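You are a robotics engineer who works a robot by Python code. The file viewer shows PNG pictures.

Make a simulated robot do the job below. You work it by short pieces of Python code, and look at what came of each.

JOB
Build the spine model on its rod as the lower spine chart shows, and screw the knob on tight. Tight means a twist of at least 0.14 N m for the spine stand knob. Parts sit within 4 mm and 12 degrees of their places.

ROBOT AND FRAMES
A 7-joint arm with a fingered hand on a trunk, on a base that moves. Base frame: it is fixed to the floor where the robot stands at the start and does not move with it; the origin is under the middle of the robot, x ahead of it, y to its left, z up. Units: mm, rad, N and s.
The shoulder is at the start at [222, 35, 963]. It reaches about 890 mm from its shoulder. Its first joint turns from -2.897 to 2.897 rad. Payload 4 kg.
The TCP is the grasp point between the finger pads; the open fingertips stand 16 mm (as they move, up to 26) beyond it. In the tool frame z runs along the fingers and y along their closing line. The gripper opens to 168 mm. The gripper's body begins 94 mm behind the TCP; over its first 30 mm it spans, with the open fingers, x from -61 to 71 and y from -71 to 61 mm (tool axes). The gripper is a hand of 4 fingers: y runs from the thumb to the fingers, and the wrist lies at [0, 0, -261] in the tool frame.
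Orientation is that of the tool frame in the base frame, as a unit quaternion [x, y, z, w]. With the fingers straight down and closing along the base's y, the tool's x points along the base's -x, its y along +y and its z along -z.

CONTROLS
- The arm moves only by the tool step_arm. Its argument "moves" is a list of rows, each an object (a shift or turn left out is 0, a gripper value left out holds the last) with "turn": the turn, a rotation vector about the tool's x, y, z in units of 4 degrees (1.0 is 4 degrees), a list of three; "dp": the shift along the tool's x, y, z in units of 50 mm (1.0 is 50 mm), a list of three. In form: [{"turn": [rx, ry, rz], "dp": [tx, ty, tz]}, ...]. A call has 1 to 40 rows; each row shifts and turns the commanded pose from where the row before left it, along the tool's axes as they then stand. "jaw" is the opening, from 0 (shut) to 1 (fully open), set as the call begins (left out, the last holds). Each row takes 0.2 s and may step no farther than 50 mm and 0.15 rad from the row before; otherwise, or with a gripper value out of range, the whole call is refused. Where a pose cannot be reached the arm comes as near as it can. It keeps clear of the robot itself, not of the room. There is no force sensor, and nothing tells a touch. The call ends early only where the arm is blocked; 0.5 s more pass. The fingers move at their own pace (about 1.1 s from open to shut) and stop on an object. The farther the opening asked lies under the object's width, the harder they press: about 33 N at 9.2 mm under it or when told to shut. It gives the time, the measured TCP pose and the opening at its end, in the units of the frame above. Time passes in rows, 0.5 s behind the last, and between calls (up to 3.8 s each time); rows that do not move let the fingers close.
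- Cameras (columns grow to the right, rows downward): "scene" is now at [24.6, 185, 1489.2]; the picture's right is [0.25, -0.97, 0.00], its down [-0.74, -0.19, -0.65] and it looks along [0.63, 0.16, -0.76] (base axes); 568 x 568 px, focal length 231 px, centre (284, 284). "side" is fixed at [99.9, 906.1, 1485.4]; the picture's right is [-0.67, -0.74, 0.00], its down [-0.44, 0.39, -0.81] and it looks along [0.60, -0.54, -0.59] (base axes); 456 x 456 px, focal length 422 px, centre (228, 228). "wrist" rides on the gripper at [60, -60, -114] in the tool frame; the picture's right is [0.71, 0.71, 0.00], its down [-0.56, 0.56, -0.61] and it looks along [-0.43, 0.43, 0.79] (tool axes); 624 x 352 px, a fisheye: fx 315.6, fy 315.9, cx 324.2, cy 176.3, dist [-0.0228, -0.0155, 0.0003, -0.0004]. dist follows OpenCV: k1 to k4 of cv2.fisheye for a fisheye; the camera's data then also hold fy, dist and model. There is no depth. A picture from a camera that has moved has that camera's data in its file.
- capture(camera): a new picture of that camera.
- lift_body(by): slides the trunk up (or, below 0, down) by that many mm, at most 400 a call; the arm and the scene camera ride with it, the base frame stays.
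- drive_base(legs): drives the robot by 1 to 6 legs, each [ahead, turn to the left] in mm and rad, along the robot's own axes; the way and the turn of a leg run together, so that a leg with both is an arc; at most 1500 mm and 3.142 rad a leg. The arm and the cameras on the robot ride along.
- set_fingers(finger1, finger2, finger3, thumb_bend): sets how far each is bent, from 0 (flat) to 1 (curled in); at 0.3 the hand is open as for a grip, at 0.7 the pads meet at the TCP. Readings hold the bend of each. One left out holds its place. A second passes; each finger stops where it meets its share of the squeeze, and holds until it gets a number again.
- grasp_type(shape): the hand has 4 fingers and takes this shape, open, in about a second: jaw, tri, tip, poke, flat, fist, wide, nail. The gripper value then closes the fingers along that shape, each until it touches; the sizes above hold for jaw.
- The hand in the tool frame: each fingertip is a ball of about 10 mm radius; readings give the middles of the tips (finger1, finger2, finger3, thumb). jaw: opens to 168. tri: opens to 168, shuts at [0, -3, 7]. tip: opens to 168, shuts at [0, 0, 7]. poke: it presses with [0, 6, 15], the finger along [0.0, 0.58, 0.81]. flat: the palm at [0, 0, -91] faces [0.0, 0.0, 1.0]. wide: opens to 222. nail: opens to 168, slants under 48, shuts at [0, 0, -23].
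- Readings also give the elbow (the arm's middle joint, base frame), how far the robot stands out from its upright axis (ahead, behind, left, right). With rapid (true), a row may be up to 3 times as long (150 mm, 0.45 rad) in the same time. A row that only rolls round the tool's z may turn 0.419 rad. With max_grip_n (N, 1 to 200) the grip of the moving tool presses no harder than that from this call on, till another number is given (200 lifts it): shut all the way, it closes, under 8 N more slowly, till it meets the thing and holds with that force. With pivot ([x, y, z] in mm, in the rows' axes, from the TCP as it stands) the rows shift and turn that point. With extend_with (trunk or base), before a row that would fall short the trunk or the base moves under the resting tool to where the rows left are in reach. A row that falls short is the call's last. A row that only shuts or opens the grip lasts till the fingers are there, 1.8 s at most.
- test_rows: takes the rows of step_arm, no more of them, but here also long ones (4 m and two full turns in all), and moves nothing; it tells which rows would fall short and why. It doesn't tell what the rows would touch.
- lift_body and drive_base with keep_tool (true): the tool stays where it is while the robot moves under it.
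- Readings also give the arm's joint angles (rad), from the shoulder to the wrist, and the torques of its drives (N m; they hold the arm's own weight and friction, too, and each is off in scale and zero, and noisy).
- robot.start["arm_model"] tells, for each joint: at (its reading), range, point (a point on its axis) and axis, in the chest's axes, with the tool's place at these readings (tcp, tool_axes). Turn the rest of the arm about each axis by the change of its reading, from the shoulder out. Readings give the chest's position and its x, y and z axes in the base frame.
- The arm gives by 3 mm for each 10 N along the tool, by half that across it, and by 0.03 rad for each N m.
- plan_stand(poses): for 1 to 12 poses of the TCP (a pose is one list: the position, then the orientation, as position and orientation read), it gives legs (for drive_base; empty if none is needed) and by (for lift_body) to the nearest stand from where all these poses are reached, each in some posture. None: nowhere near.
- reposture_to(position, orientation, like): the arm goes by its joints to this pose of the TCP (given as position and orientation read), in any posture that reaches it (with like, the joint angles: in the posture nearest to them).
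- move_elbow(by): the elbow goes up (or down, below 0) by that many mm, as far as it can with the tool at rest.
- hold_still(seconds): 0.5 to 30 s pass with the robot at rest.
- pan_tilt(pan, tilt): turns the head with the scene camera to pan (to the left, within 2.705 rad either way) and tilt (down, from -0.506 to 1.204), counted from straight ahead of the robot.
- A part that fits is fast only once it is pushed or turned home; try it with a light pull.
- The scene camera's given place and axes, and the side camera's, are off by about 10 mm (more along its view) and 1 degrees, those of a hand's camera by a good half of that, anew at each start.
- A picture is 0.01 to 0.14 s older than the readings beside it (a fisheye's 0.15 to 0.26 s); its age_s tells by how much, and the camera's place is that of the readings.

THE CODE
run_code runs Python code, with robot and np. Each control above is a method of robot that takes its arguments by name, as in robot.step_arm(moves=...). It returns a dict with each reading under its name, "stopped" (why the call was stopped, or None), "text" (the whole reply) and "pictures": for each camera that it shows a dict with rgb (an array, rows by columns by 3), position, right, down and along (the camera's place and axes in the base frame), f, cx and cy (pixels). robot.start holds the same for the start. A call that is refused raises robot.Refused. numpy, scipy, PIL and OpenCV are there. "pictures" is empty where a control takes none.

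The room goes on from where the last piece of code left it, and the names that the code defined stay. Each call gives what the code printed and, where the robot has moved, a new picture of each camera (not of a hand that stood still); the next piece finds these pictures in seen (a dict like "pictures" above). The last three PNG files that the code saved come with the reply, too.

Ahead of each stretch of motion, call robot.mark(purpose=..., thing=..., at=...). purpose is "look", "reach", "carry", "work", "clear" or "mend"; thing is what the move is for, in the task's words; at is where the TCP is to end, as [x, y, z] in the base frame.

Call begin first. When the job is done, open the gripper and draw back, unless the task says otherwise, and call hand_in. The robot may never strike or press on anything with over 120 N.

Request:
begin()

```text
The code runs in /workdir/runs/start0.
time: 0.0
position: [539.2, 26.0, 1103.4]
orientation: [0.0, 1.0, 0.0, 0.001]
grip_width: 168.2
shape: jaw
bend: [0.3, 0.3, 0.3, 0.3]
fingertips: [[93.4, 0.2, 6.5], [0.1, 92.6, 6.7], [-93.0, 0.7, 6.9], [0.8, -93.3, 6.7]]
joint angles: [-0.213, 0.241, -0.007, 1.501, -0.009, 1.648, -1.59]
joint torques: [-0.71, 0.17, -8.47, -6.37, 0.0, -0.09, -0.01]
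elbow: [256.0, 33.5, 1303.8]
trunk travel left (down, up): [-527.0, 63.0]
robot x, y, heading: [1.2, 0.2, 0.002]
stands out: [644.0, 255.0, 267.0, 267.0]
chest position: [-0.0, -0.2, 1042.7]
chest axes: [[1.0, 0.0, 0.0], [0.0, 1.0, -0.0001], [0.0, 0.0001, 1.0]]
head pan, tilt: [0.253, 0.862]
at 0 s; pictures: scene, wrist, side
```

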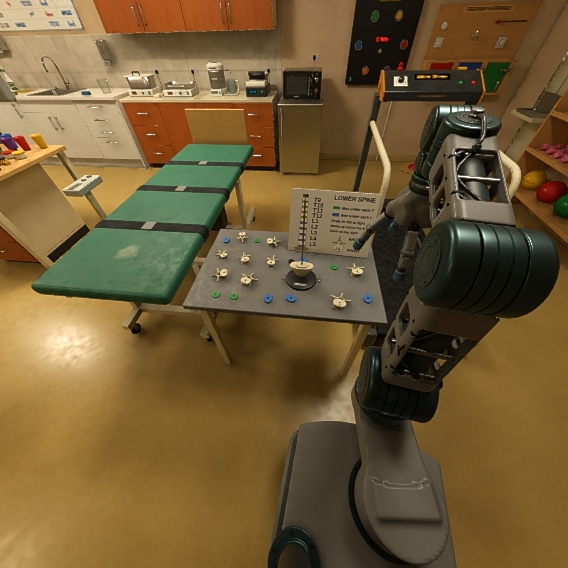

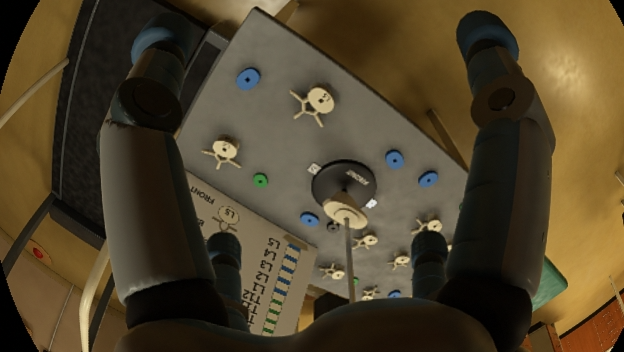

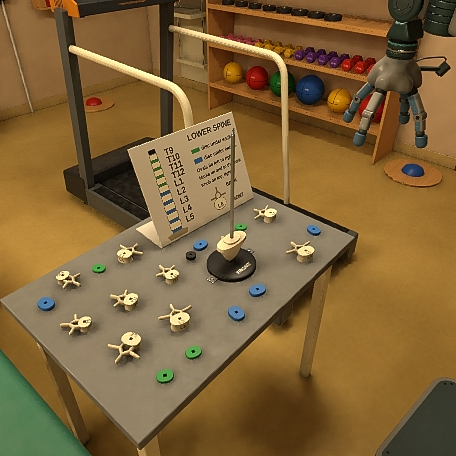

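```python
import numpy as np, cv2
from PIL import Image
print(robot.start.keys())
for k,v in robot.start['pictures'].items():
    print(k,{a:(b if a!='rgb' else b.shape) for a,b in v.items()})
print(robot.start['arm_model'])
def crop(p,box,s,name):
    im=Image.fromarray(p['rgb']).crop(box); im=im.resize((int(im.width*s),int(im.height*s)),Image.LANCZOS); im.save(name)
P=robot.start['pictures']
crop(P['scene'],(180,180,400,330),6,'a.png')
crop(P['side'],(110,100,290,260),7,'b.png')
crop(P['side'],(0,180,360,456),4,'c.png')
```

```text
dict_keys(['stopped', 'text', 'time', 'position', 'orientation', 'grip_width', 'shape', 'bend', 'fingertips', 'joint angles', 'joint torques', 'elbow', 'trunk travel left (down, up)', 'robot x, y, heading', 'stands out', 'chest position', 'chest axes', 'head pan, tilt', 'pictures', 'arm_model'])
scene {'position': array([  24.6,  185. , 1489.2]), 'right': array([ 2.501e-01, -9.682e-01,  1.000e-04]), 'down': array([-0.7352, -0.1899, -0.6507]), 'along': array([ 0.63  ,  0.1627, -0.7593]), 'f': 231.1, 'cx': 284.0, 'cy': 284.0, 'age_s': 0.029, 'rgb': (568, 568, 3)}
wrist {'position': array([ 477.5,  -33.1, 1216.4]), 'right': array([-0.7065,  0.7078,  0.001 ]), 'down': array([0.5591, 0.5573, 0.6139]), 'along': array([ 0.4339,  0.4341, -0.7895]), 'f': 315.6, 'cx': 324.2, 'cy': 176.3, 'fy': 315.9, 'dist': array([-0.0228, -0.0155,  0.0003, -0.0004]), 'model': 'fisheye', 'age_s': 0.205, 'rgb': (352, 624, 3)}
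side {'position': array([  99.9,  906.1, 1485.4]), 'right': array([-0.6702, -0.7422,  0.    ]), 'down': array([-0.4359,  0.3936, -0.8094]), 'along': array([ 0.6007, -0.5424, -0.5873]), 'f': 422.1, 'cx': 228.0, 'cy': 228.0, 'age_s': 0.028, 'rgb': (456, 456, 3)}
{'at': [-0.2131, 0.24068, -0.00698, 1.50029, -0.0082, 1.64846, -1.59017], 'range': [[-2.86234, 2.86234], [-2.35619, 2.35619], [-1.46608, 2.05949], [0.03491, 2.56563], [-1.46608, 1.46608], [-2.00713, 2.00713], [-3.00197, 3.00197]], 'point': [[60.0, -0.1, -159.7], [222.2, 35.0, -79.7], [222.2, 35.0, 0.1], [256.3, 34.0, 262.6], [464.3, 28.3, 314.8], [539.0, 26.8, 320.6], [539.0, 26.8, 250.6]], 'axis': [[0.0, 0.0001, -1.0], [0.0, 0.0001, -1.0], [0.0276, 0.9996, 0.0001], [0.0276, 0.9996, 0.0001], [0.0775, -0.0021, -0.997], [0.0195, 0.9998, -0.0006], [-0.0001, -0.0006, -1.0]], 'slides': [False, False, False, False, False, False, False], 'tcp': [539.0, 26.7, 59.8], 'tool_axes': [[-1.0, 0.0001, 0.0001], [0.0001, 1.0, -0.0006], [-0.0001, -0.0006, -1.0]]}
at 0 s; pictures: a.png, b.png, c.png
```

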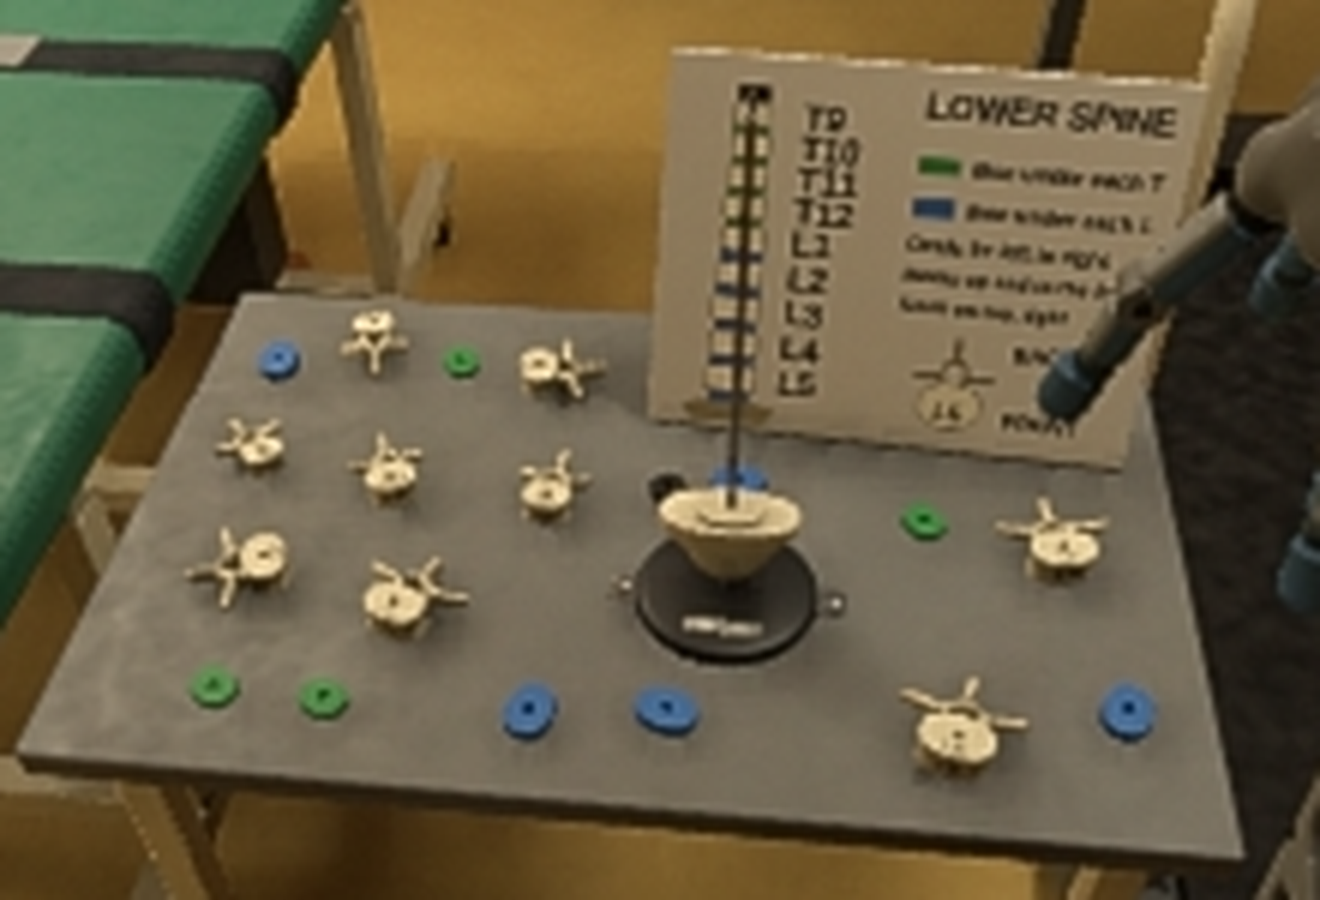

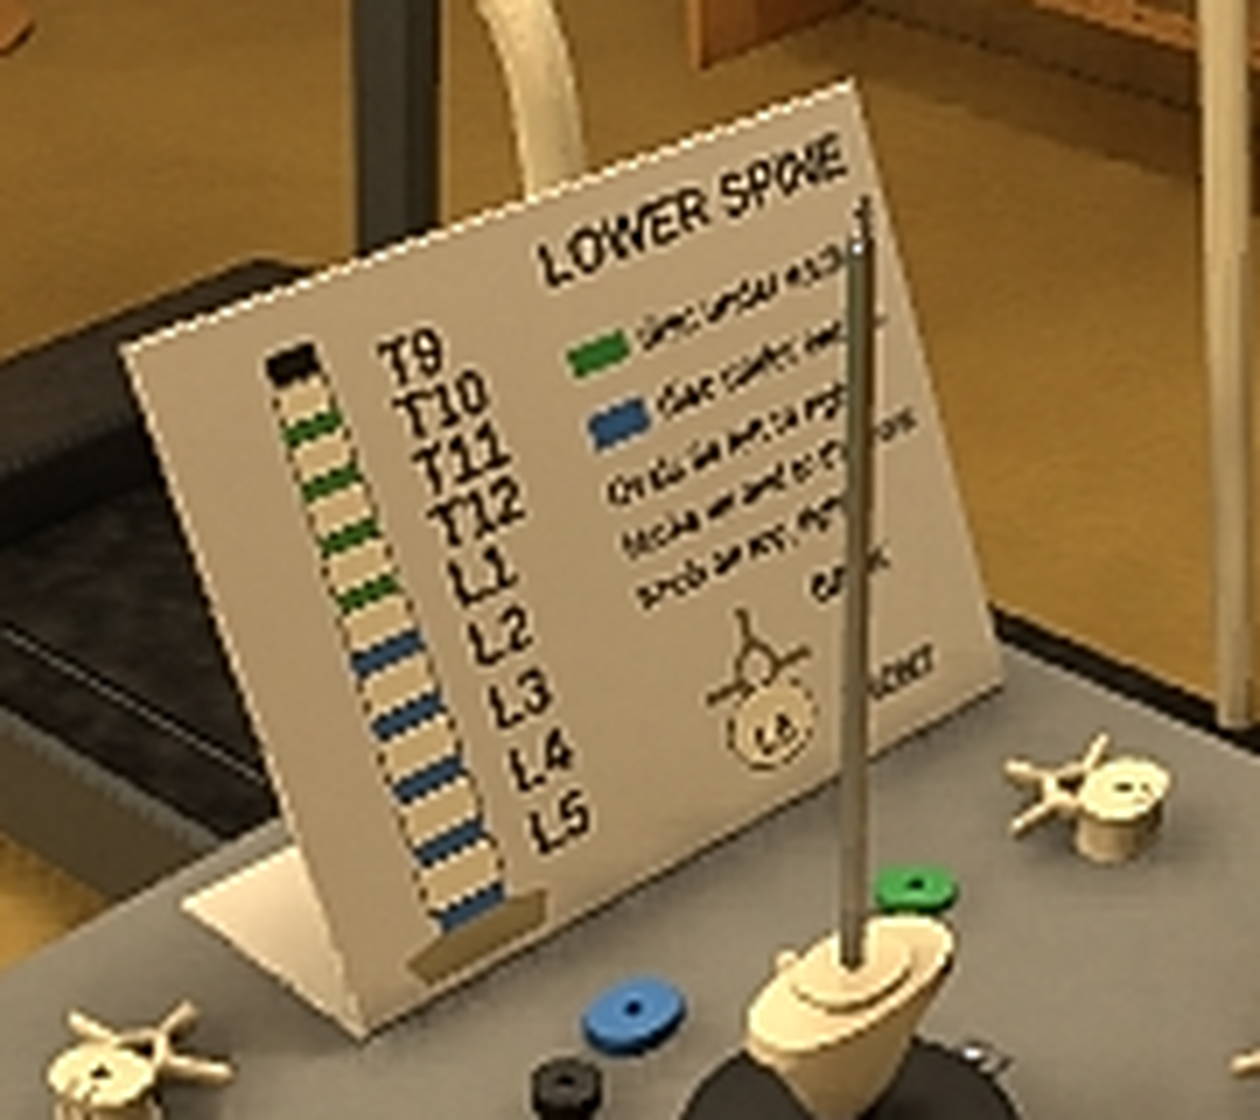

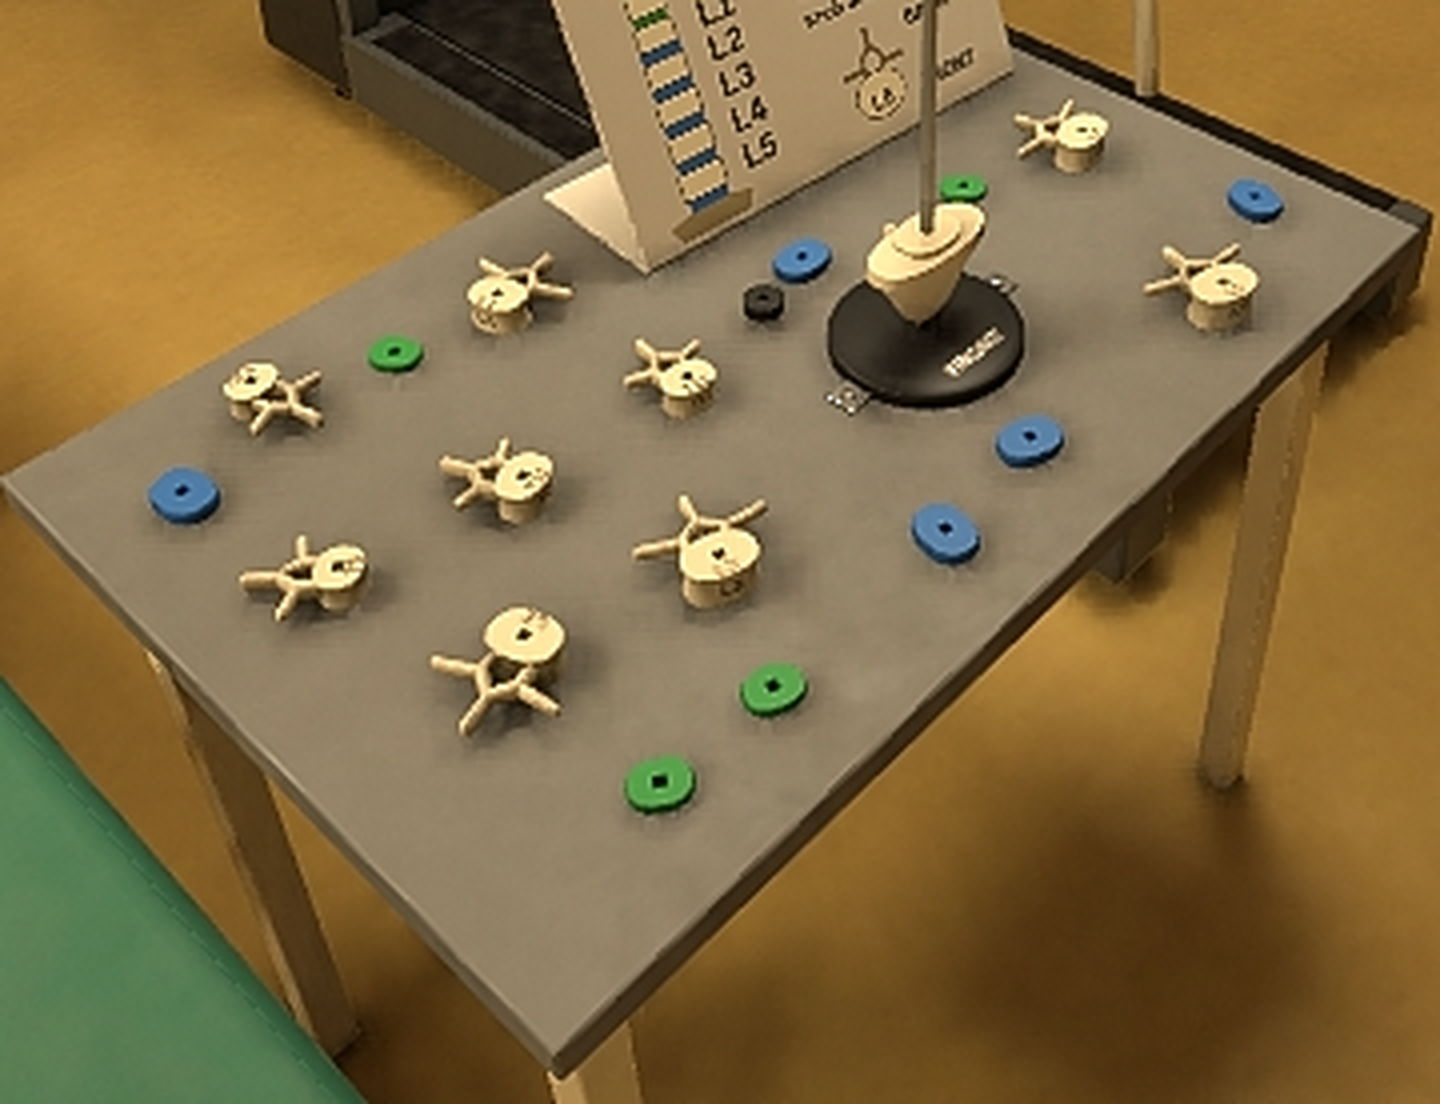

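```python
crop(P['wrist'],(170,40,470,320),5,'a.png')
crop(P['side'],(180,110,260,220),12,'b.png')
crop(P['scene'],(320,190,390,260),16,'c.png')
```

```text
at 0 s; pictures: a.png, b.png, c.png
```

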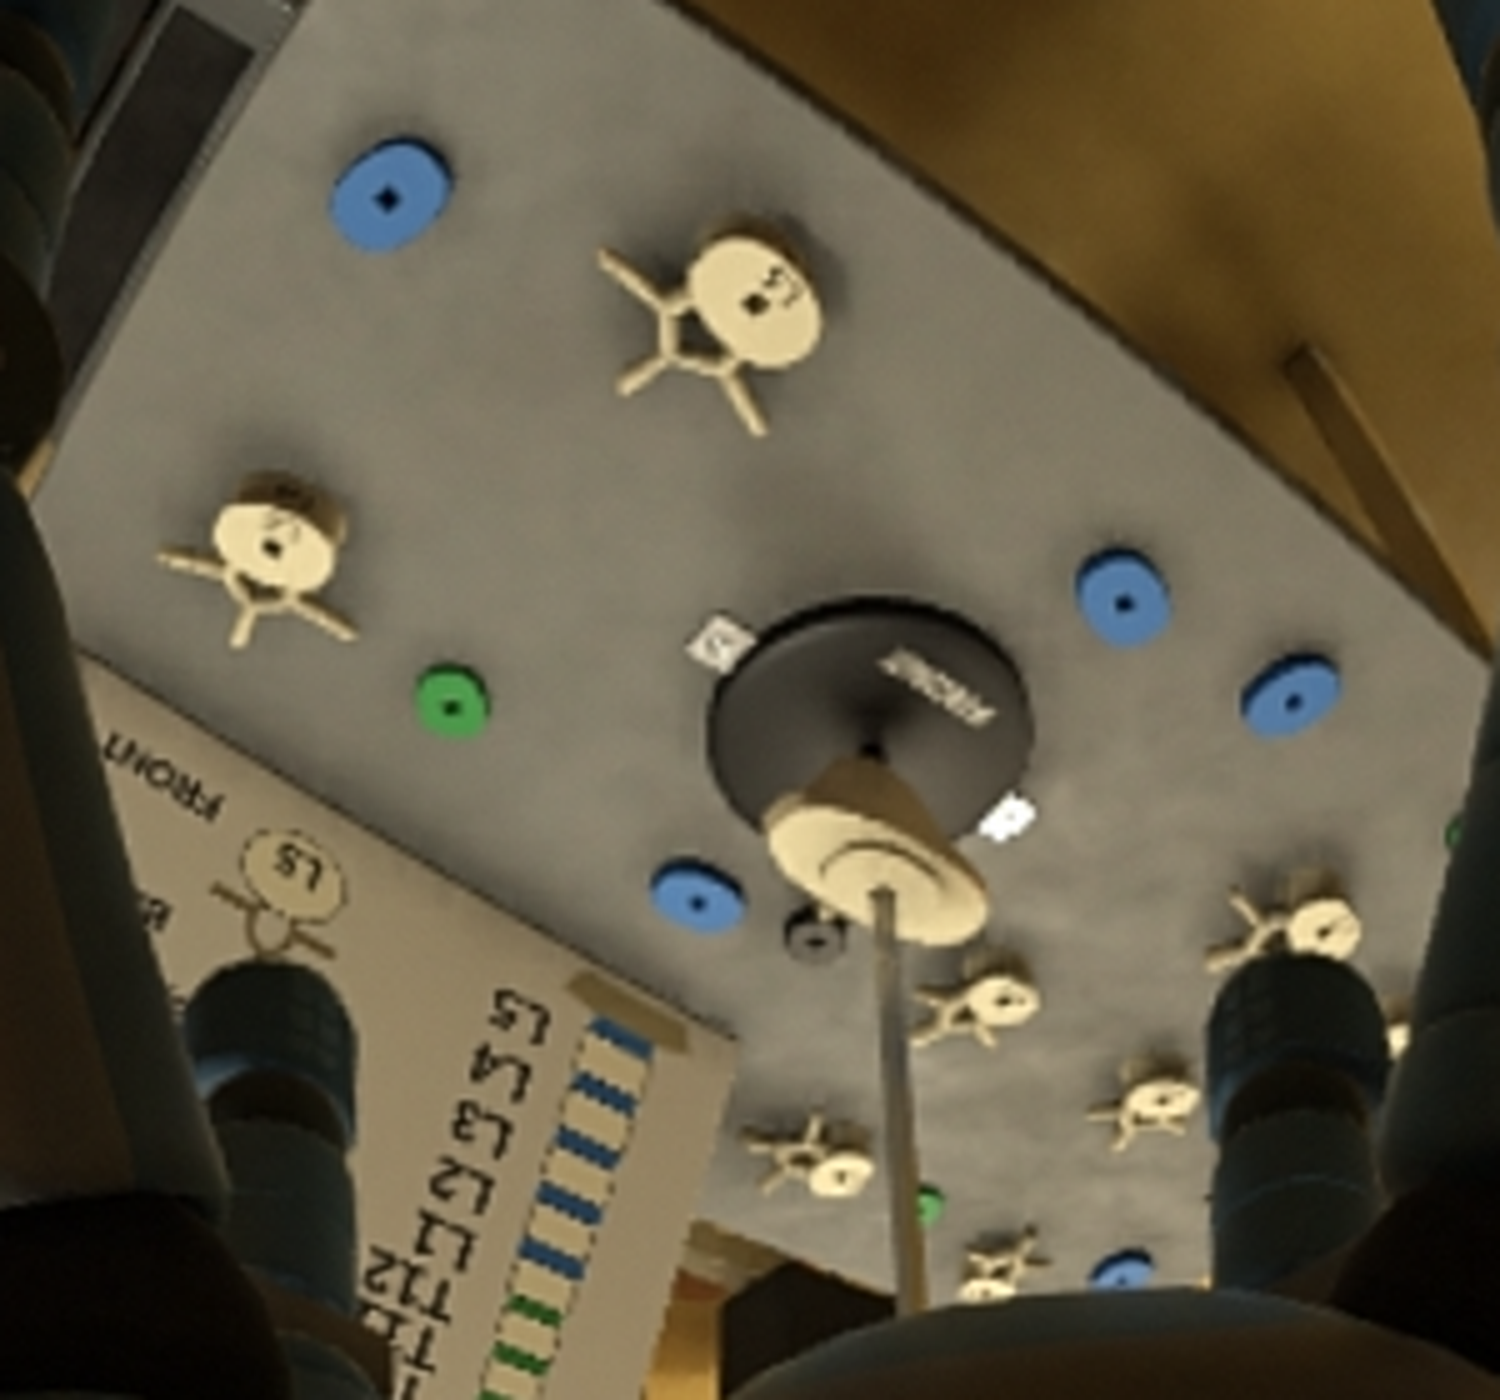

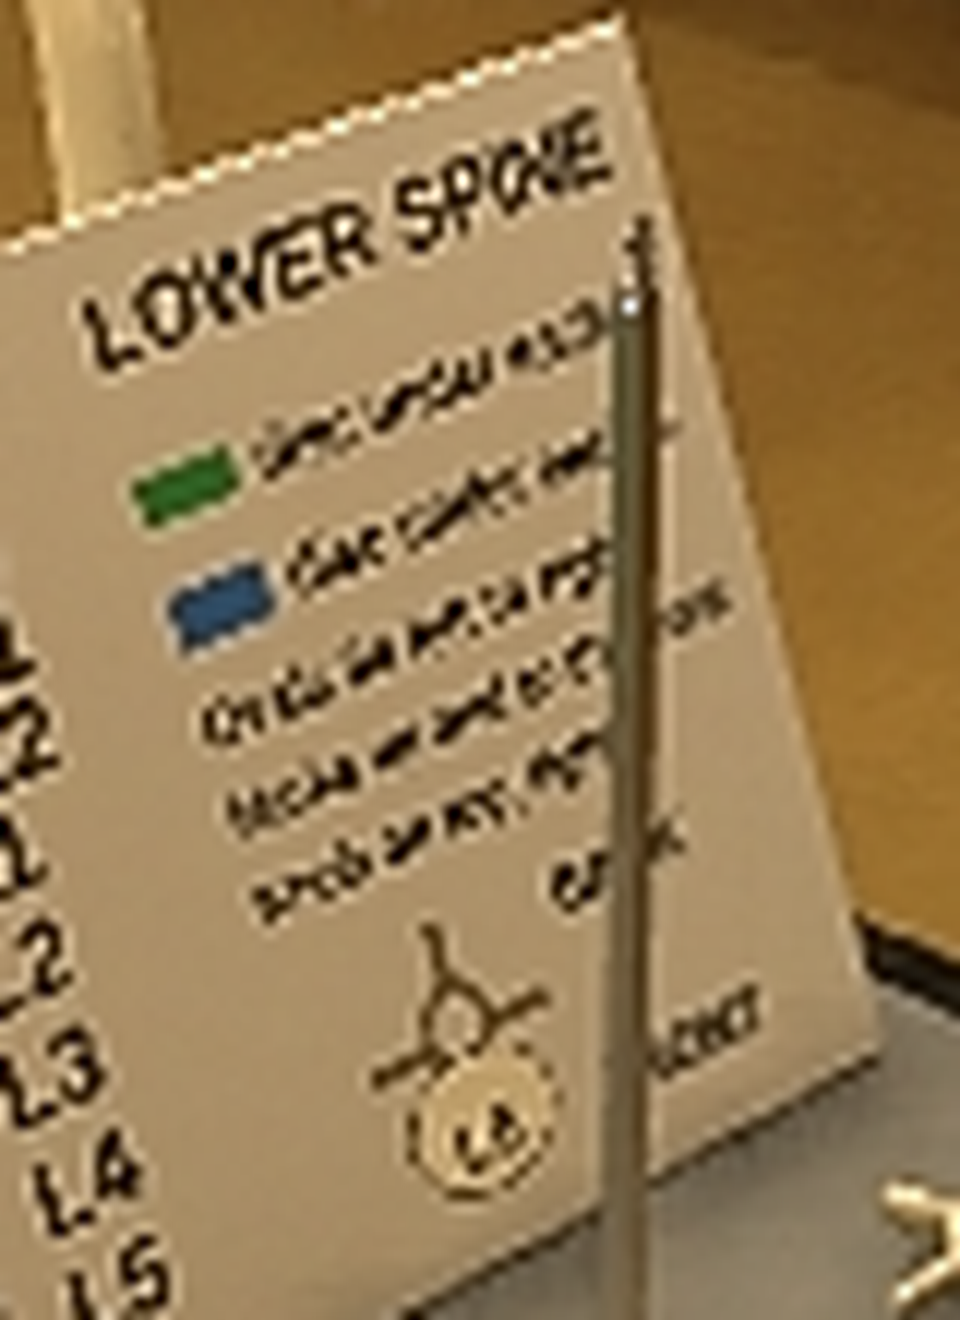

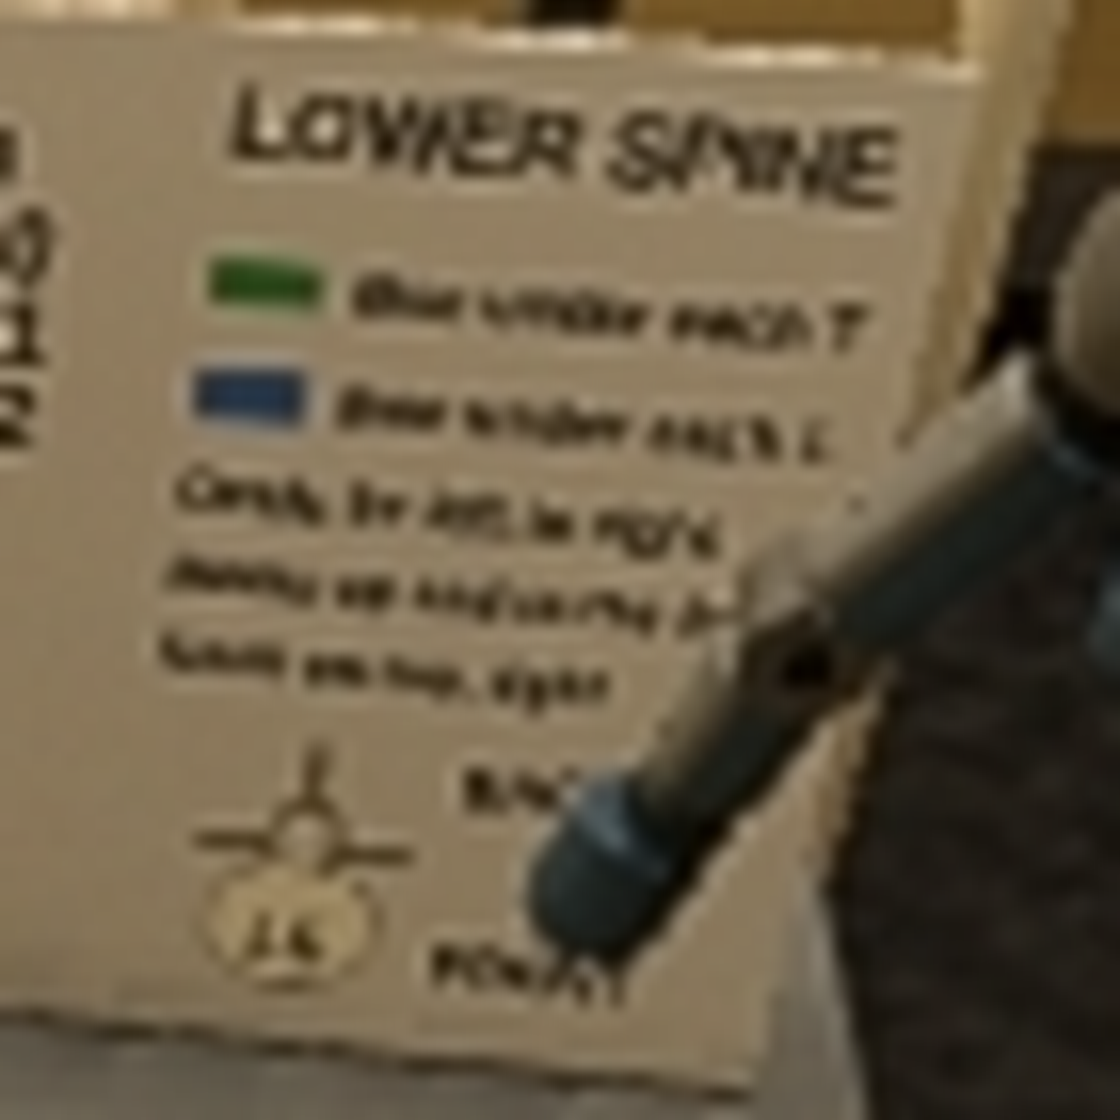

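```python
from scipy.spatial.transform import Rotation as Rot
from scipy.optimize import least_squares
def camR(p):
    R=np.array([p['right'],p['down'],p['along']],float).T
    u,s,vt=np.linalg.svd(R); return u@vt
def ray_c(p,uv):
    uv=np.atleast_2d(np.array(uv,float))
    if p.get('model')=='fisheye':
        x=(uv[:,0]-p['cx'])/p['f']; y=(uv[:,1]-p['cy'])/p['fy']
        td=np.hypot(x,y); k=p['dist']; t=td.copy()
        for _ in range(20):
            f=t*(1+k[0]*t**2+k[1]*t**4+k[2]*t**6+k[3]*t**8)-td
            df=1+3*k[0]*t**2+5*k[1]*t**4+7*k[2]*t**6+9*k[3]*t**8
            t=t-f/df
        s=np.sin(t)/np.maximum(td,1e-12)
        return np.stack([x*s,y*s,np.cos(t)],1)
    d=np.stack([(uv[:,0]-p['cx'])/p['f'],(uv[:,1]-p['cy'])/p['f'],np.ones(len(uv))],1)
    return d/np.linalg.norm(d,axis=1)[:,None]
def proj_c(p,Xc):
    Xc=np.atleast_2d(Xc)
    if p.get('model')=='fisheye':
        r=np.hypot(Xc[:,0],Xc[:,1]); t=np.arctan2(r,Xc[:,2]); k=p['dist']
        td=t*(1+k[0]*t**2+k[1]*t**4+k[2]*t**6+k[3]*t**8); s=td/np.maximum(r,1e-12)
        return np.stack([p['cx']+p['f']*Xc[:,0]*s,p['cy']+p['fy']*Xc[:,1]*s],1)
    return np.stack([p['cx']+p['f']*Xc[:,0]/Xc[:,2],p['cy']+p['f']*Xc[:,1]/Xc[:,2]],1)
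def proj(p,X): return proj_c(p,(np.atleast_2d(X)-p['position'])@camR(p))
def ray(p,uv): return ray_c(p,uv)@camR(p).T
def onz(p,uv,z):
    d=ray(p,uv); o=np.array(p['position']); return o+d*((z-o[2])/d[:,2])[:,None]
def tri(obs):
    A=np.zeros((3,3)); b=np.zeros(3)
    for p,uv in obs:
        d=ray(p,uv)[0]; M=np.eye(3)-np.outer(d,d); A+=M; b+=M@p['position']
    X=np.linalg.solve(A,b); return X,[np.round(proj(p,X)[0]-uv,1) for p,uv in obs]
# pixel-centre coords: (crop coord)/scale+origin-0.5
sd=lambda x,y:(x/4-0.5,y/4+180-0.5)
sc=lambda x,y:(x/6+180-0.5,y/6+180-0.5)
wr=lambda x,y:(x/5+170-0.5,y/5+40-0.5)
O={
'b1':(sd(182,490),sc(279,358),None),
'va':(sd(249,380),sc(374,321),None),
'g1':(sd(394,352),sc(461,360),None),
'vb':(sd(497,293),sc(541,366),wr(841,1177)),
'vc':(sd(339,568),sc(260,449),None),
'vd':(sd(523,476),sc(390,475),wr(1163,1100)),
've':(sd(688,376),sc(546,494),wr(1003,1000)),
'vf':(sd(524,635),sc(263,553),None),
'vg':(sd(718,553),sc(394,601),wr(1324,931)),
'g2':(sd(659,781),sc(214,685),None),
'g3':(sd(772,685),sc(323,695),None),
'b2':(sd(944,527),sc(529,708),wr(1293,702)),
'b3':(sd(1030,436),sc(666,707),wr(1124,603)),
'b4':(sd(801,257),None,wr(698,903)),
'knob':(sd(763,297),sc(666,485),wr(816,942)),
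'g4':(sd(962,185),sc(924,520),wr(451,707)),
'vh':(sd(1084,131),sc(1064,546),wr(272,547)),
'vi':(sd(1222,283),sc(957,735),wr(755,303)),
'b5':(sd(1254,198),sc(1128,708),wr(387,198)),
'rodbase':(sd(927,230),sc(732,505),wr(882,893)),
'tc1':(sd(556,1062),sc(20,755),None),
'tc2':(sd(3,481),sc(243,295),None),
'tc3':(sd(1418,228),sc(1243,858),None),
'ch1':(sd(648,272),sc(648,418),wr(737,1040)),
'ch2':(sd(1014,72),sc(1122,468),None),
'ch3':((110+122/7-.5,100+348/7-.5),sc(672,48),None),
'ch4':((110+853/7-.5,100+80/7-.5),sc(1205,85),None),
}
for k,v in O.items():
    obs=[(P[c],uv) for c,uv in zip(['side','scene','wrist'],v) if uv is not None]
    X,r=tri(obs); print(k,np.round(X,1),r)
```

```text
b1 [941.1 746.8 702.2] [array([4.2, 8.1]), array([ 0.5, -4.1])]
va [998.4 675.3 713.6] [array([3.6, 7.2]), array([ 0.5, -3.9])]
g1 [977.7 584.4 700.1] [array([3.2, 6.4]), array([ 0.5, -3.6])]
vb [966.2 506.6 719.1] [array([3.2, 5.6]), array([ 0.1, -3.9]), array([-0.3, -1. ])]
vc [812.4 705.3 709.8] [array([4. , 7.8]), array([ 0.7, -4. ])]
vd [802.9 586.2 716. ] [array([3.6, 6.2]), array([ 0.3, -4. ]), array([-0.2, -0.9])]
ve [810.1 455.3 716.7] [array([3.3, 5.3]), array([ 0.1, -3.7]), array([-0.5, -0.9])]
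vf [698.  650.4 710.6] [array([4. , 7.5]), array([ 0.9, -3.9])]
vg [670.  533.3 717.6] [array([4.3, 6.2]), array([ 0.1, -4.2]), array([-0.7, -0.9])]
g2 [581.7 641.1 688.9] [array([4.6, 8. ]), array([ 1.2, -4.2])]
g3 [590.6 558.  690.7] [array([4.2, 7.1]), array([ 1.1, -4. ])]
b2 [607.1 409.5 703.5] [array([4.2, 5.1]), array([-0.2, -4.2]), array([-1.1, -1.6])]
b3 [629.3 314.  704.5] [array([3.5, 4.2]), array([-0.4, -3.7]), array([-1.2, -1.7])]
b4 [875.8 311.8 714.3] [array([1.4, 1.9]), array([-1.3,  2.7])]
knob [848.1 363.9 711.8] [array([2.8, 4.8]), array([ 0.1, -3.5]), array([-0.5, -0.8])]
g4 [862.6 156.4 705.3] [array([2.4, 3.5]), array([-0.5, -3. ]), array([-1.4, -1.2])]
vh [835.9  49.8 725. ] [array([1.9, 2.5]), array([-0.7, -2.4]), array([-1.6, -1.4])]
vi [638.1 113.1 721.7] [array([3. , 2.8]), array([-1.2, -3. ]), array([-2.4, -1.9])]
b5 [702.   -3.4 706.4] [array([2.3, 2.2]), array([-1.4, -2.5]), array([-2.6, -1.9])]
rodbase [751.2 295.6 794.3] [array([3. , 4.1]), array([-0.3, -3.4]), array([-1.2, -1.1])]
tc1 [499.8 759.9 669.4] [array([5.2, 9.5]), array([ 1.5, -4.3])]
tc2 [1031.1  826.1  695.1] [array([4.3, 8.3]), array([ 0.4, -4.1])]
tc3 [612.7 -96.4 679.4] [array([1.5, 2.4]), array([ 0.5, -2.1])]
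ch1 [939.4 400.8 698.9] [array([2.7, 4.9]), array([ 0.3, -3.2]), array([-0.4, -0.2])]
ch2 [971.2  -4.  695.1] [array([1.1, 2.5]), array([ 0.5, -1.8])]
ch3 [1045.4  410.9  979.2] [array([2. , 5.3]), array([ 0.4, -3.4])]
ch4 [1065.8   15.7  985.3] [array([0.8, 3. ]), array([ 0.6, -2.3])]
at 0 s; pictures: none, as the robot has not moved
```

```python
def poseRT(r): return Rot.from_quat(r['orientation']).as_matrix(), np.array(r['position'],float)
R0,t0=poseRT(robot.start)
tips=np.array(robot.start['fingertips'])@R0.T+t0
print(tips)
from PIL import ImageDraw
def show(p,box,s,name,pts=None,lines=None,gain=1.0):
    rgb=p['rgb']
    if gain!=1.0: rgb=(255*(rgb/255.)**(1/gain)).astype(np.uint8)
    im=Image.fromarray(rgb).crop(box); im=im.resize((int(im.width*s),int(im.height*s)),Image.BICUBIC)
    d=ImageDraw.Draw(im)
    T=lambda q:((q[0]+.5-box[0])*s,(q[1]+.5-box[1])*s)
    if pts is not None:
        for i,q in enumerate(pts):
            x,y=T(q); d.line([x-5,y,x+5,y],fill=(255,0,0)); d.line([x,y-5,x,y+5],fill=(255,0,0)); d.text((x+6,y+3),str(i),fill=(255,255,0))
    if lines is not None:
        for L in lines: d.line([T(q) for q in L],fill=(255,0,255))
    if name: im.save(name)
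    return im
show(P['side'],(340,0,456,160),8,'a.png',proj(P['side'],tips),gain=1.5)
show(P['scene'],(340,170,460,300),9,'b.png',proj(P['scene'],tips),gain=1.5)
show(P['wrist'],(0,0,624,352),2.5,'c.png',proj(P['wrist'],tips),gain=1.7)
```

```text
[[ 445.81318679   26.2        1096.71321319]
 [ 539.11340019  118.6        1096.6998134 ]
 [ 632.21361399   26.7        1096.68601361]
 [ 538.41340159  -67.3        1096.6984134 ]]
at 0 s; pictures: a.png, b.png, c.png
```

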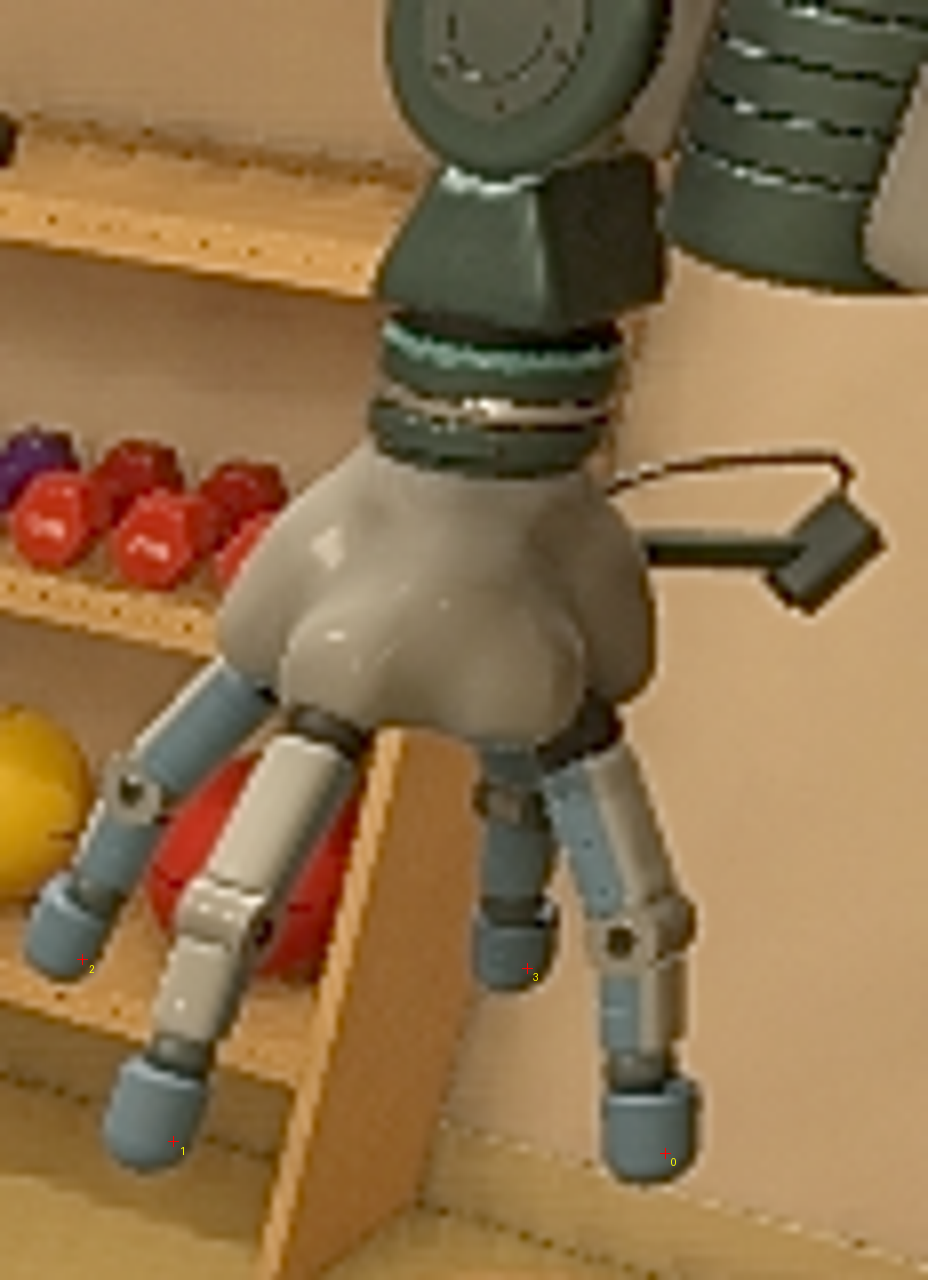

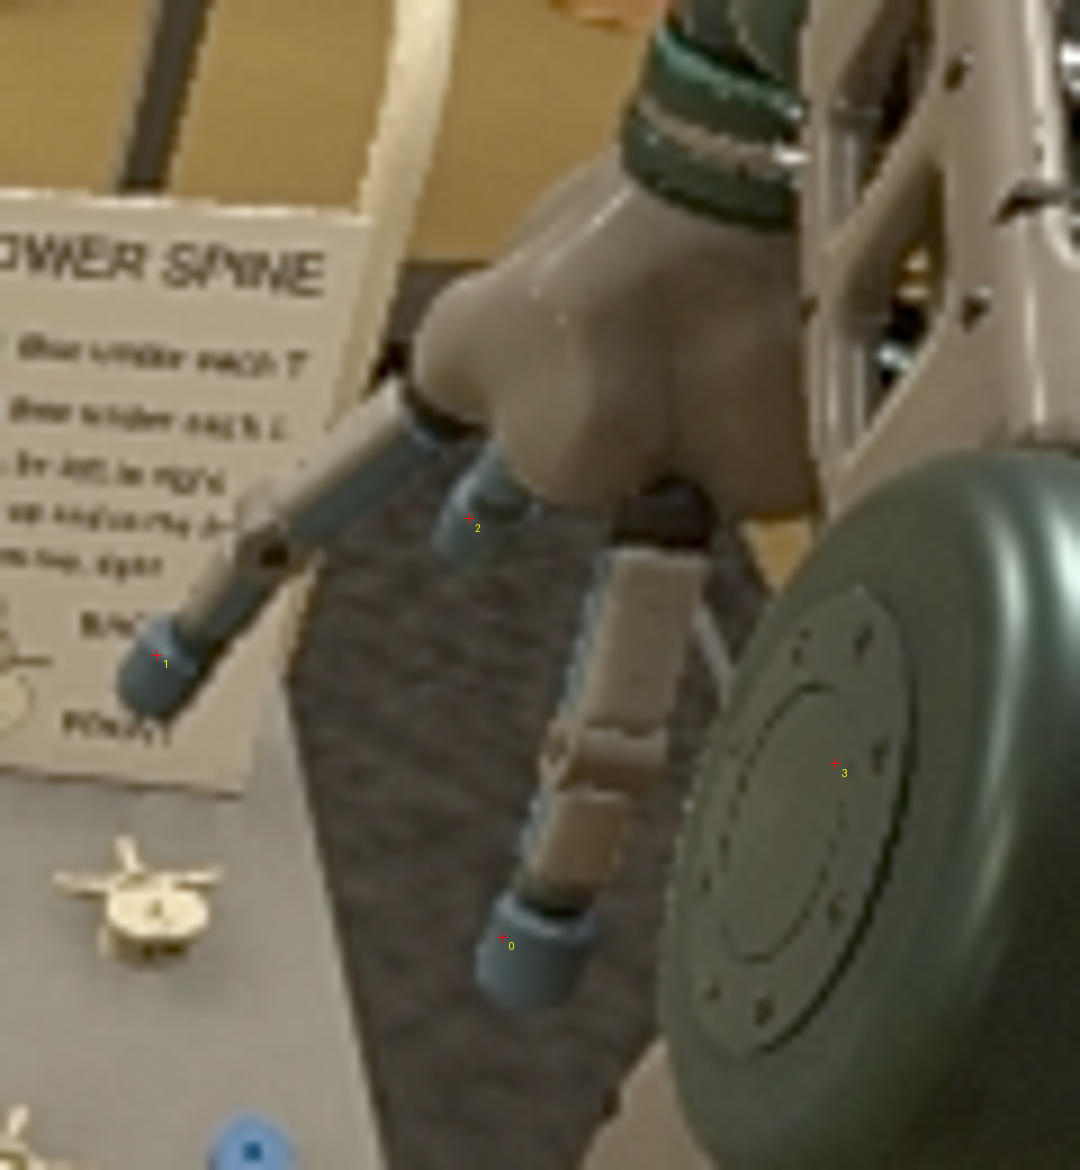

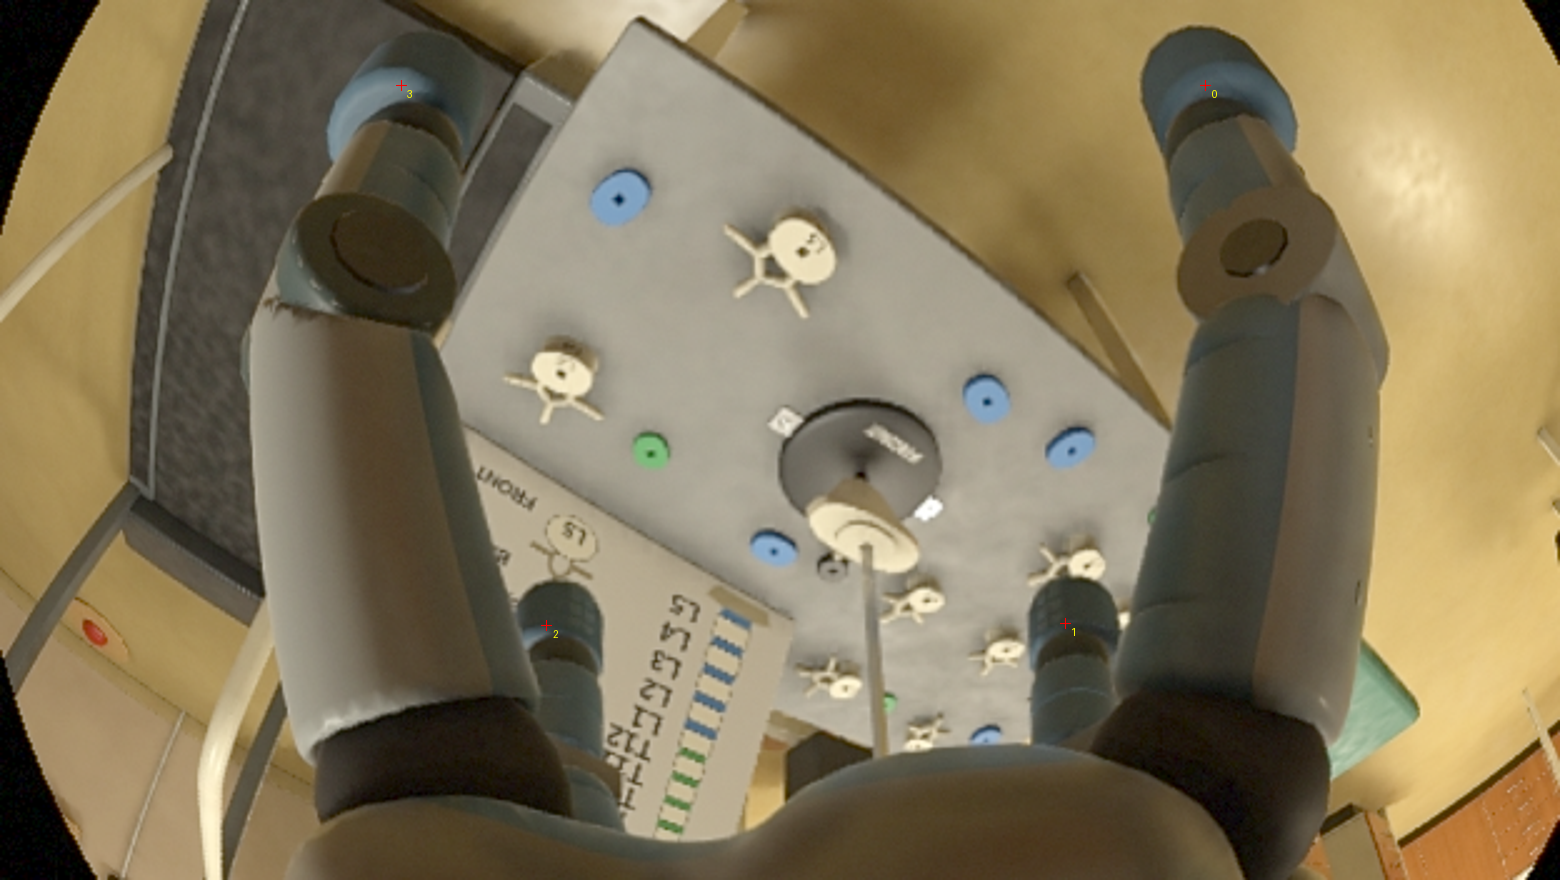

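```python
def adj(p,x):
    q=dict(p); R=camR(p)@Rot.from_rotvec(x[:3]).as_matrix()
    q['position']=np.array(p['position'])+camR(p)@x[3:6]; q['right'],q['down'],q['along']=R.T; return q
tipobs={'side':{0:(648,1140),1:(150,1124),2:(62,942),3:(511,955)},'scene':{0:(525,962),1:(152,685),2:(465,540)},'wrist':{3:(420,92),0:(1200,85),2:(559,622),1:(1074,620)}}
cv={'side':lambda x,y:(340+x/8-.5,y/8-.5),'scene':lambda x,y:(340+x/9-.5,170+y/9-.5),'wrist':lambda x,y:(x/2.5-.5,y/2.5-.5)}
O['rodtip']=((180+643/12-.5,110+215/12-.5),None,None)
names=[k for k in O if k!='rodtip']; cams=['side','scene','wrist']
X0=np.array([tri([(P[c],uv) for c,uv in zip(cams,O[k]) if uv is not None])[0] for k in names])
def res(x):
    C={c:adj(P[c],x[6*i:6*i+6]) for i,c in enumerate(cams)}; X=x[18:].reshape(-1,3); r=[]
    for i,c in enumerate(cams):
        s=0.6 if c=='wrist' else 1
        r+=list(x[6*i:6*i+3]/(0.012*s))+list(x[6*i+3:6*i+6]/((np.array([7,7,12])*s) if c!='wrist' else 2))
        for j,uv in tipobs[c].items(): r+=list((proj(C[c],tips[j])[0]-cv[c](*uv))/(2.5 if c=='wrist' else .6))
    for k,Xk in zip(names,X):
        for c,uv in zip(cams,O[k]):
            if uv is not None: r+=list((proj(C[c],Xk)[0]-uv)/(0.35 if k[0] not in 'tc' else .7))
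    z=lambda ks:np.array([X[names.index(k),2] for k in ks])
    for ks in (['b1','b2','b3','b4','b5'],['g1','g2','g3','g4'],['tc1','tc2','tc3'],['ch3','ch4'],['ch1','ch2']):
        r+=list((z(ks)-z(ks).mean())/0.3)
    return np.array(r)
s=least_squares(res,np.r_[np.zeros(18),X0.ravel()],loss='soft_l1')
print(s.cost,np.round(s.x[:18].reshape(3,6),4))
C0={c:adj(P[c],s.x[6*i:6*i+6]) for i,c in enumerate(cams)}
XB=dict(zip(names,s.x[18:].reshape(-1,3)))
for k in names: print(k,np.round(XB[k],1),[np.round(proj(C0[c],XB[k])[0]-uv,1) for c,uv in zip(cams,O[k]) if uv is not None])
for c in cams: print(c,[np.round(proj(C0[c],tips[j])[0]-cv[c](*uv),1) for j,uv in tipobs[c].items()])
calib0=s.x[:18].reshape(3,6).copy()
for z in range(1060,1160,10): print(z,proj(C0['side'],[*XB['rodbase'][:2],z]),proj(C0['scene'],[*XB['rodbase'][:2],z]))
print(O['rodtip'])
```

```text
15.1800086567598 [[-4.00000e-03  2.20000e-03 -5.90000e-03  6.97770e+00  1.07490e+00
   6.30660e+00]
 [ 1.54000e-02 -3.00000e-04  2.59000e-02  7.74300e-01 -5.97370e+00
   1.20705e+01]
 [ 2.00000e-04 -2.80000e-03  8.90000e-03 -1.49460e+00  4.70900e-01
  -3.22110e+00]]
b1 [945.1 739.5 712.7] [array([0. , 0.1]), array([ 0.1, -0.1])]
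va [1001.7  668.2  722.7] [array([-0., -0.]), array([-0.,  0.])]
g1 [977.8 578.4 710.3] [array([-0., -0.]), array([-0. ,  0.1])]
vb [968.5 501.  725.6] [array([0.1, 0. ]), array([-0.2, -0.2]), array([-0.1, -0.1])]
vc [812.8 698.9 723.4] [array([-0. , -0.1]), array([-0. ,  0.1])]
vd [805.6 580.4 724. ] [array([-0.1, -0.1]), array([0.3, 0.1]), array([ 0.1, -0.1])]
ve [811.5 450.9 724. ] [array([0. , 0.1]), array([0.1, 0. ]), array([0. , 0.1])]
vf [696.7 645.6 726.8] [array([-0. , -0.1]), array([-0. ,  0.2])]
vg [672.5 529.3 726.6] [array([0.1, 0.2]), array([0.2, 0. ]), array([-0. ,  0.2])]
g2 [579.9 637.8 710.3] [array([ 0. , -0.1]), array([-0.2, -0. ])]
g3 [588.5 556.3 710.3] [array([0., 0.]), array([ 0., -0.])]
b2 [608.8 407.8 712.7] [array([0. , 0.1]), array([ 0.1, -0.2]), array([-0., -0.])]
b3 [630.1 313.2 712.7] [array([-0.1, -0. ]), array([ 0.1, -0.1]), array([ 0.1, -0.1])]
b4 [872.3 306.4 712.6] [array([0.1, 0. ]), array([0. , 0.1])]
knob [848.8 359.8 718.3] [array([-0. ,  0.1]), array([ 0.3, -0. ]), array([0. , 0.1])]
g4 [861.3 154.7 710.3] [array([0. , 0.2]), array([-0.1, -0.1]), array([-0.1, -0. ])]
vh [833.6  49.1 729.7] [array([-0.2, -0.3]), array([-0.1,  0.1]), array([ 0.1, -0.1])]
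vi [636.6 114.8 728.3] [array([ 0.1, -0. ]), array([-0.3,  0. ]), array([-0.1,  0. ])]
b5 [698.9  -1.1 712.6] [array([ 0.1, -0.2]), array([-0.3,  0. ]), array([-0., -0.])]
rodbase [751.3 293.2 800.3] [array([ 0., -0.]), array([-0.2, -0.1]), array([-0. , -0.1])]
tc1 [496.7 754.9 698.8] [array([ 0. , -0.3]), array([-1.1,  0.2])]
tc2 [1043.2  818.2  698.9] [array([-0.1,  0.1]), array([0.5, 0.3])]
tc3 [600.6 -78.9 698.8] [array([-0. ,  0.2]), array([ 0.1, -0.1])]
ch1 [940.2 395.4 704.7] [array([0. , 0.1]), array([0.3, 0.3]), array([0. , 0.4])]
ch2 [9.602e+02 4.000e-01 7.047e+02] [array([-0.1, -0.2]), array([0. , 0.4])]
ch3 [1047.9  403.   982.7] [array([ 0.1, -0.3]), array([-0.4, -0.1])]
ch4 [1067.3    8.4  982.8] [array([-0.2,  0.4]), array([0.3, 0.1])]
side [array([-0.2,  0. ]), array([0.2, 0.2]), array([0.2, 0.1]), array([-0.1, -0.2])]
scene [array([-0.4,  0.3]), array([ 0.6, -0.1]), array([ 0.5, -0.4])]
wrist [array([-1.4,  0.2]), array([1.4, 1.1]), array([0.3, 0.6]), array([-1.3, -1.5])]
1060 [[232.48588094 146.86840515]] [[304.26028551 208.4766322 ]]
1070 [[232.54014694 142.82396097]] [[304.40292766 205.80951286]]
1080 [[232.59508424 138.72948444]] [[304.54831588 203.09104788]]
1090 [[232.65070538 134.58404138]] [[304.69653021 200.31974015]]
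1100 [[232.70702321 130.3866742 ]] [[304.84765388 197.49403376]]
1110 [[232.7640509 126.1364012]] [[305.00177339 194.61231115]]
1120 [[232.82180196 121.83221574]] [[305.15897872 191.67288994]]
1130 [[232.88029023 117.47308551]] [[305.31936349 188.67401974]]
1140 [[232.93952993 113.05795165]] [[305.48302514 185.61387861]]
1150 [[232.99953562 108.58572793]] [[305.65006512 182.4905694 ]]
((233.08333333333334, 127.41666666666667), None, None)
at 0 s; pictures: none, as the robot has not moved
```

```python
def rect(p,c,z,half=60,s=4,yaw=0.0,interp=cv2.INTER_CUBIC):
    # top view: image up = +x (rotated by yaw), image left = +y
    n=int(2*half*s); g=(np.arange(n)+.5)/s-half
    U,V=np.meshgrid(g,g); a=-V; b=-U
    X=np.stack([c[0]+a*np.cos(yaw)-b*np.sin(yaw),c[1]+a*np.sin(yaw)+b*np.cos(yaw),np.full_like(U,z)],-1).reshape(-1,3)
    uv=proj(p,X).reshape(n,n,2).astype(np.float32)
    return cv2.remap(p['rgb'],uv[...,0],uv[...,1],interp)
def tile(ims,labels,ncol,name):
    h,w=ims[0].shape[:2]; nr=-(-len(ims)//ncol); T=np.zeros((nr*h,ncol*w,3),np.uint8)
    for i,(m,l) in enumerate(zip(ims,labels)):
        m=m.copy(); cv2.putText(m,l,(4,18),0,0.6,(255,255,0),2); T[i//ncol*h:(i//ncol+1)*h,i%ncol*w:(i%ncol+1)*w]=m
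    Image.fromarray(T).save(name)
# averaged side picture
def avg(cam,n=8):
    ps=[robot.capture(camera=cam)['pictures'][cam] for _ in range(n)]
    q=dict(ps[0]); q['rgb']=np.mean([p['rgb'] for p in ps],0).round().astype(np.uint8)
    print(cam,np.std([p['rgb'].astype(float) for p in ps],0).mean()); return q
for c in cams: C0[c]['rgb']=avg(c,4)['rgb']
V=['va','vb','vc','vd','ve','vf','vg','vh','vi']
tile([rect(C0['side'],XB[k],XB[k][2],60,4) for k in V],V,3,'a.png')
D=['b1','b2','b3','b4','b5','g1','g2','g3','g4','knob','rodbase']
tile([rect(C0['side'],XB[k],XB[k][2],40,4) for k in D],D,4,'b.png')
W=['vb','vd','ve','vg','vh','vi','b2','b3','b4','b5','g4','knob']
tile([rect(C0['wrist'],XB[k],XB[k][2],50,4) for k in W],W,4,'c.png')
```

```text
side 0.6735631640201736
scene 0.6018622590492447
wrist 2.5863999759438143
at 0 s; pictures: a.png, b.png, c.png
```

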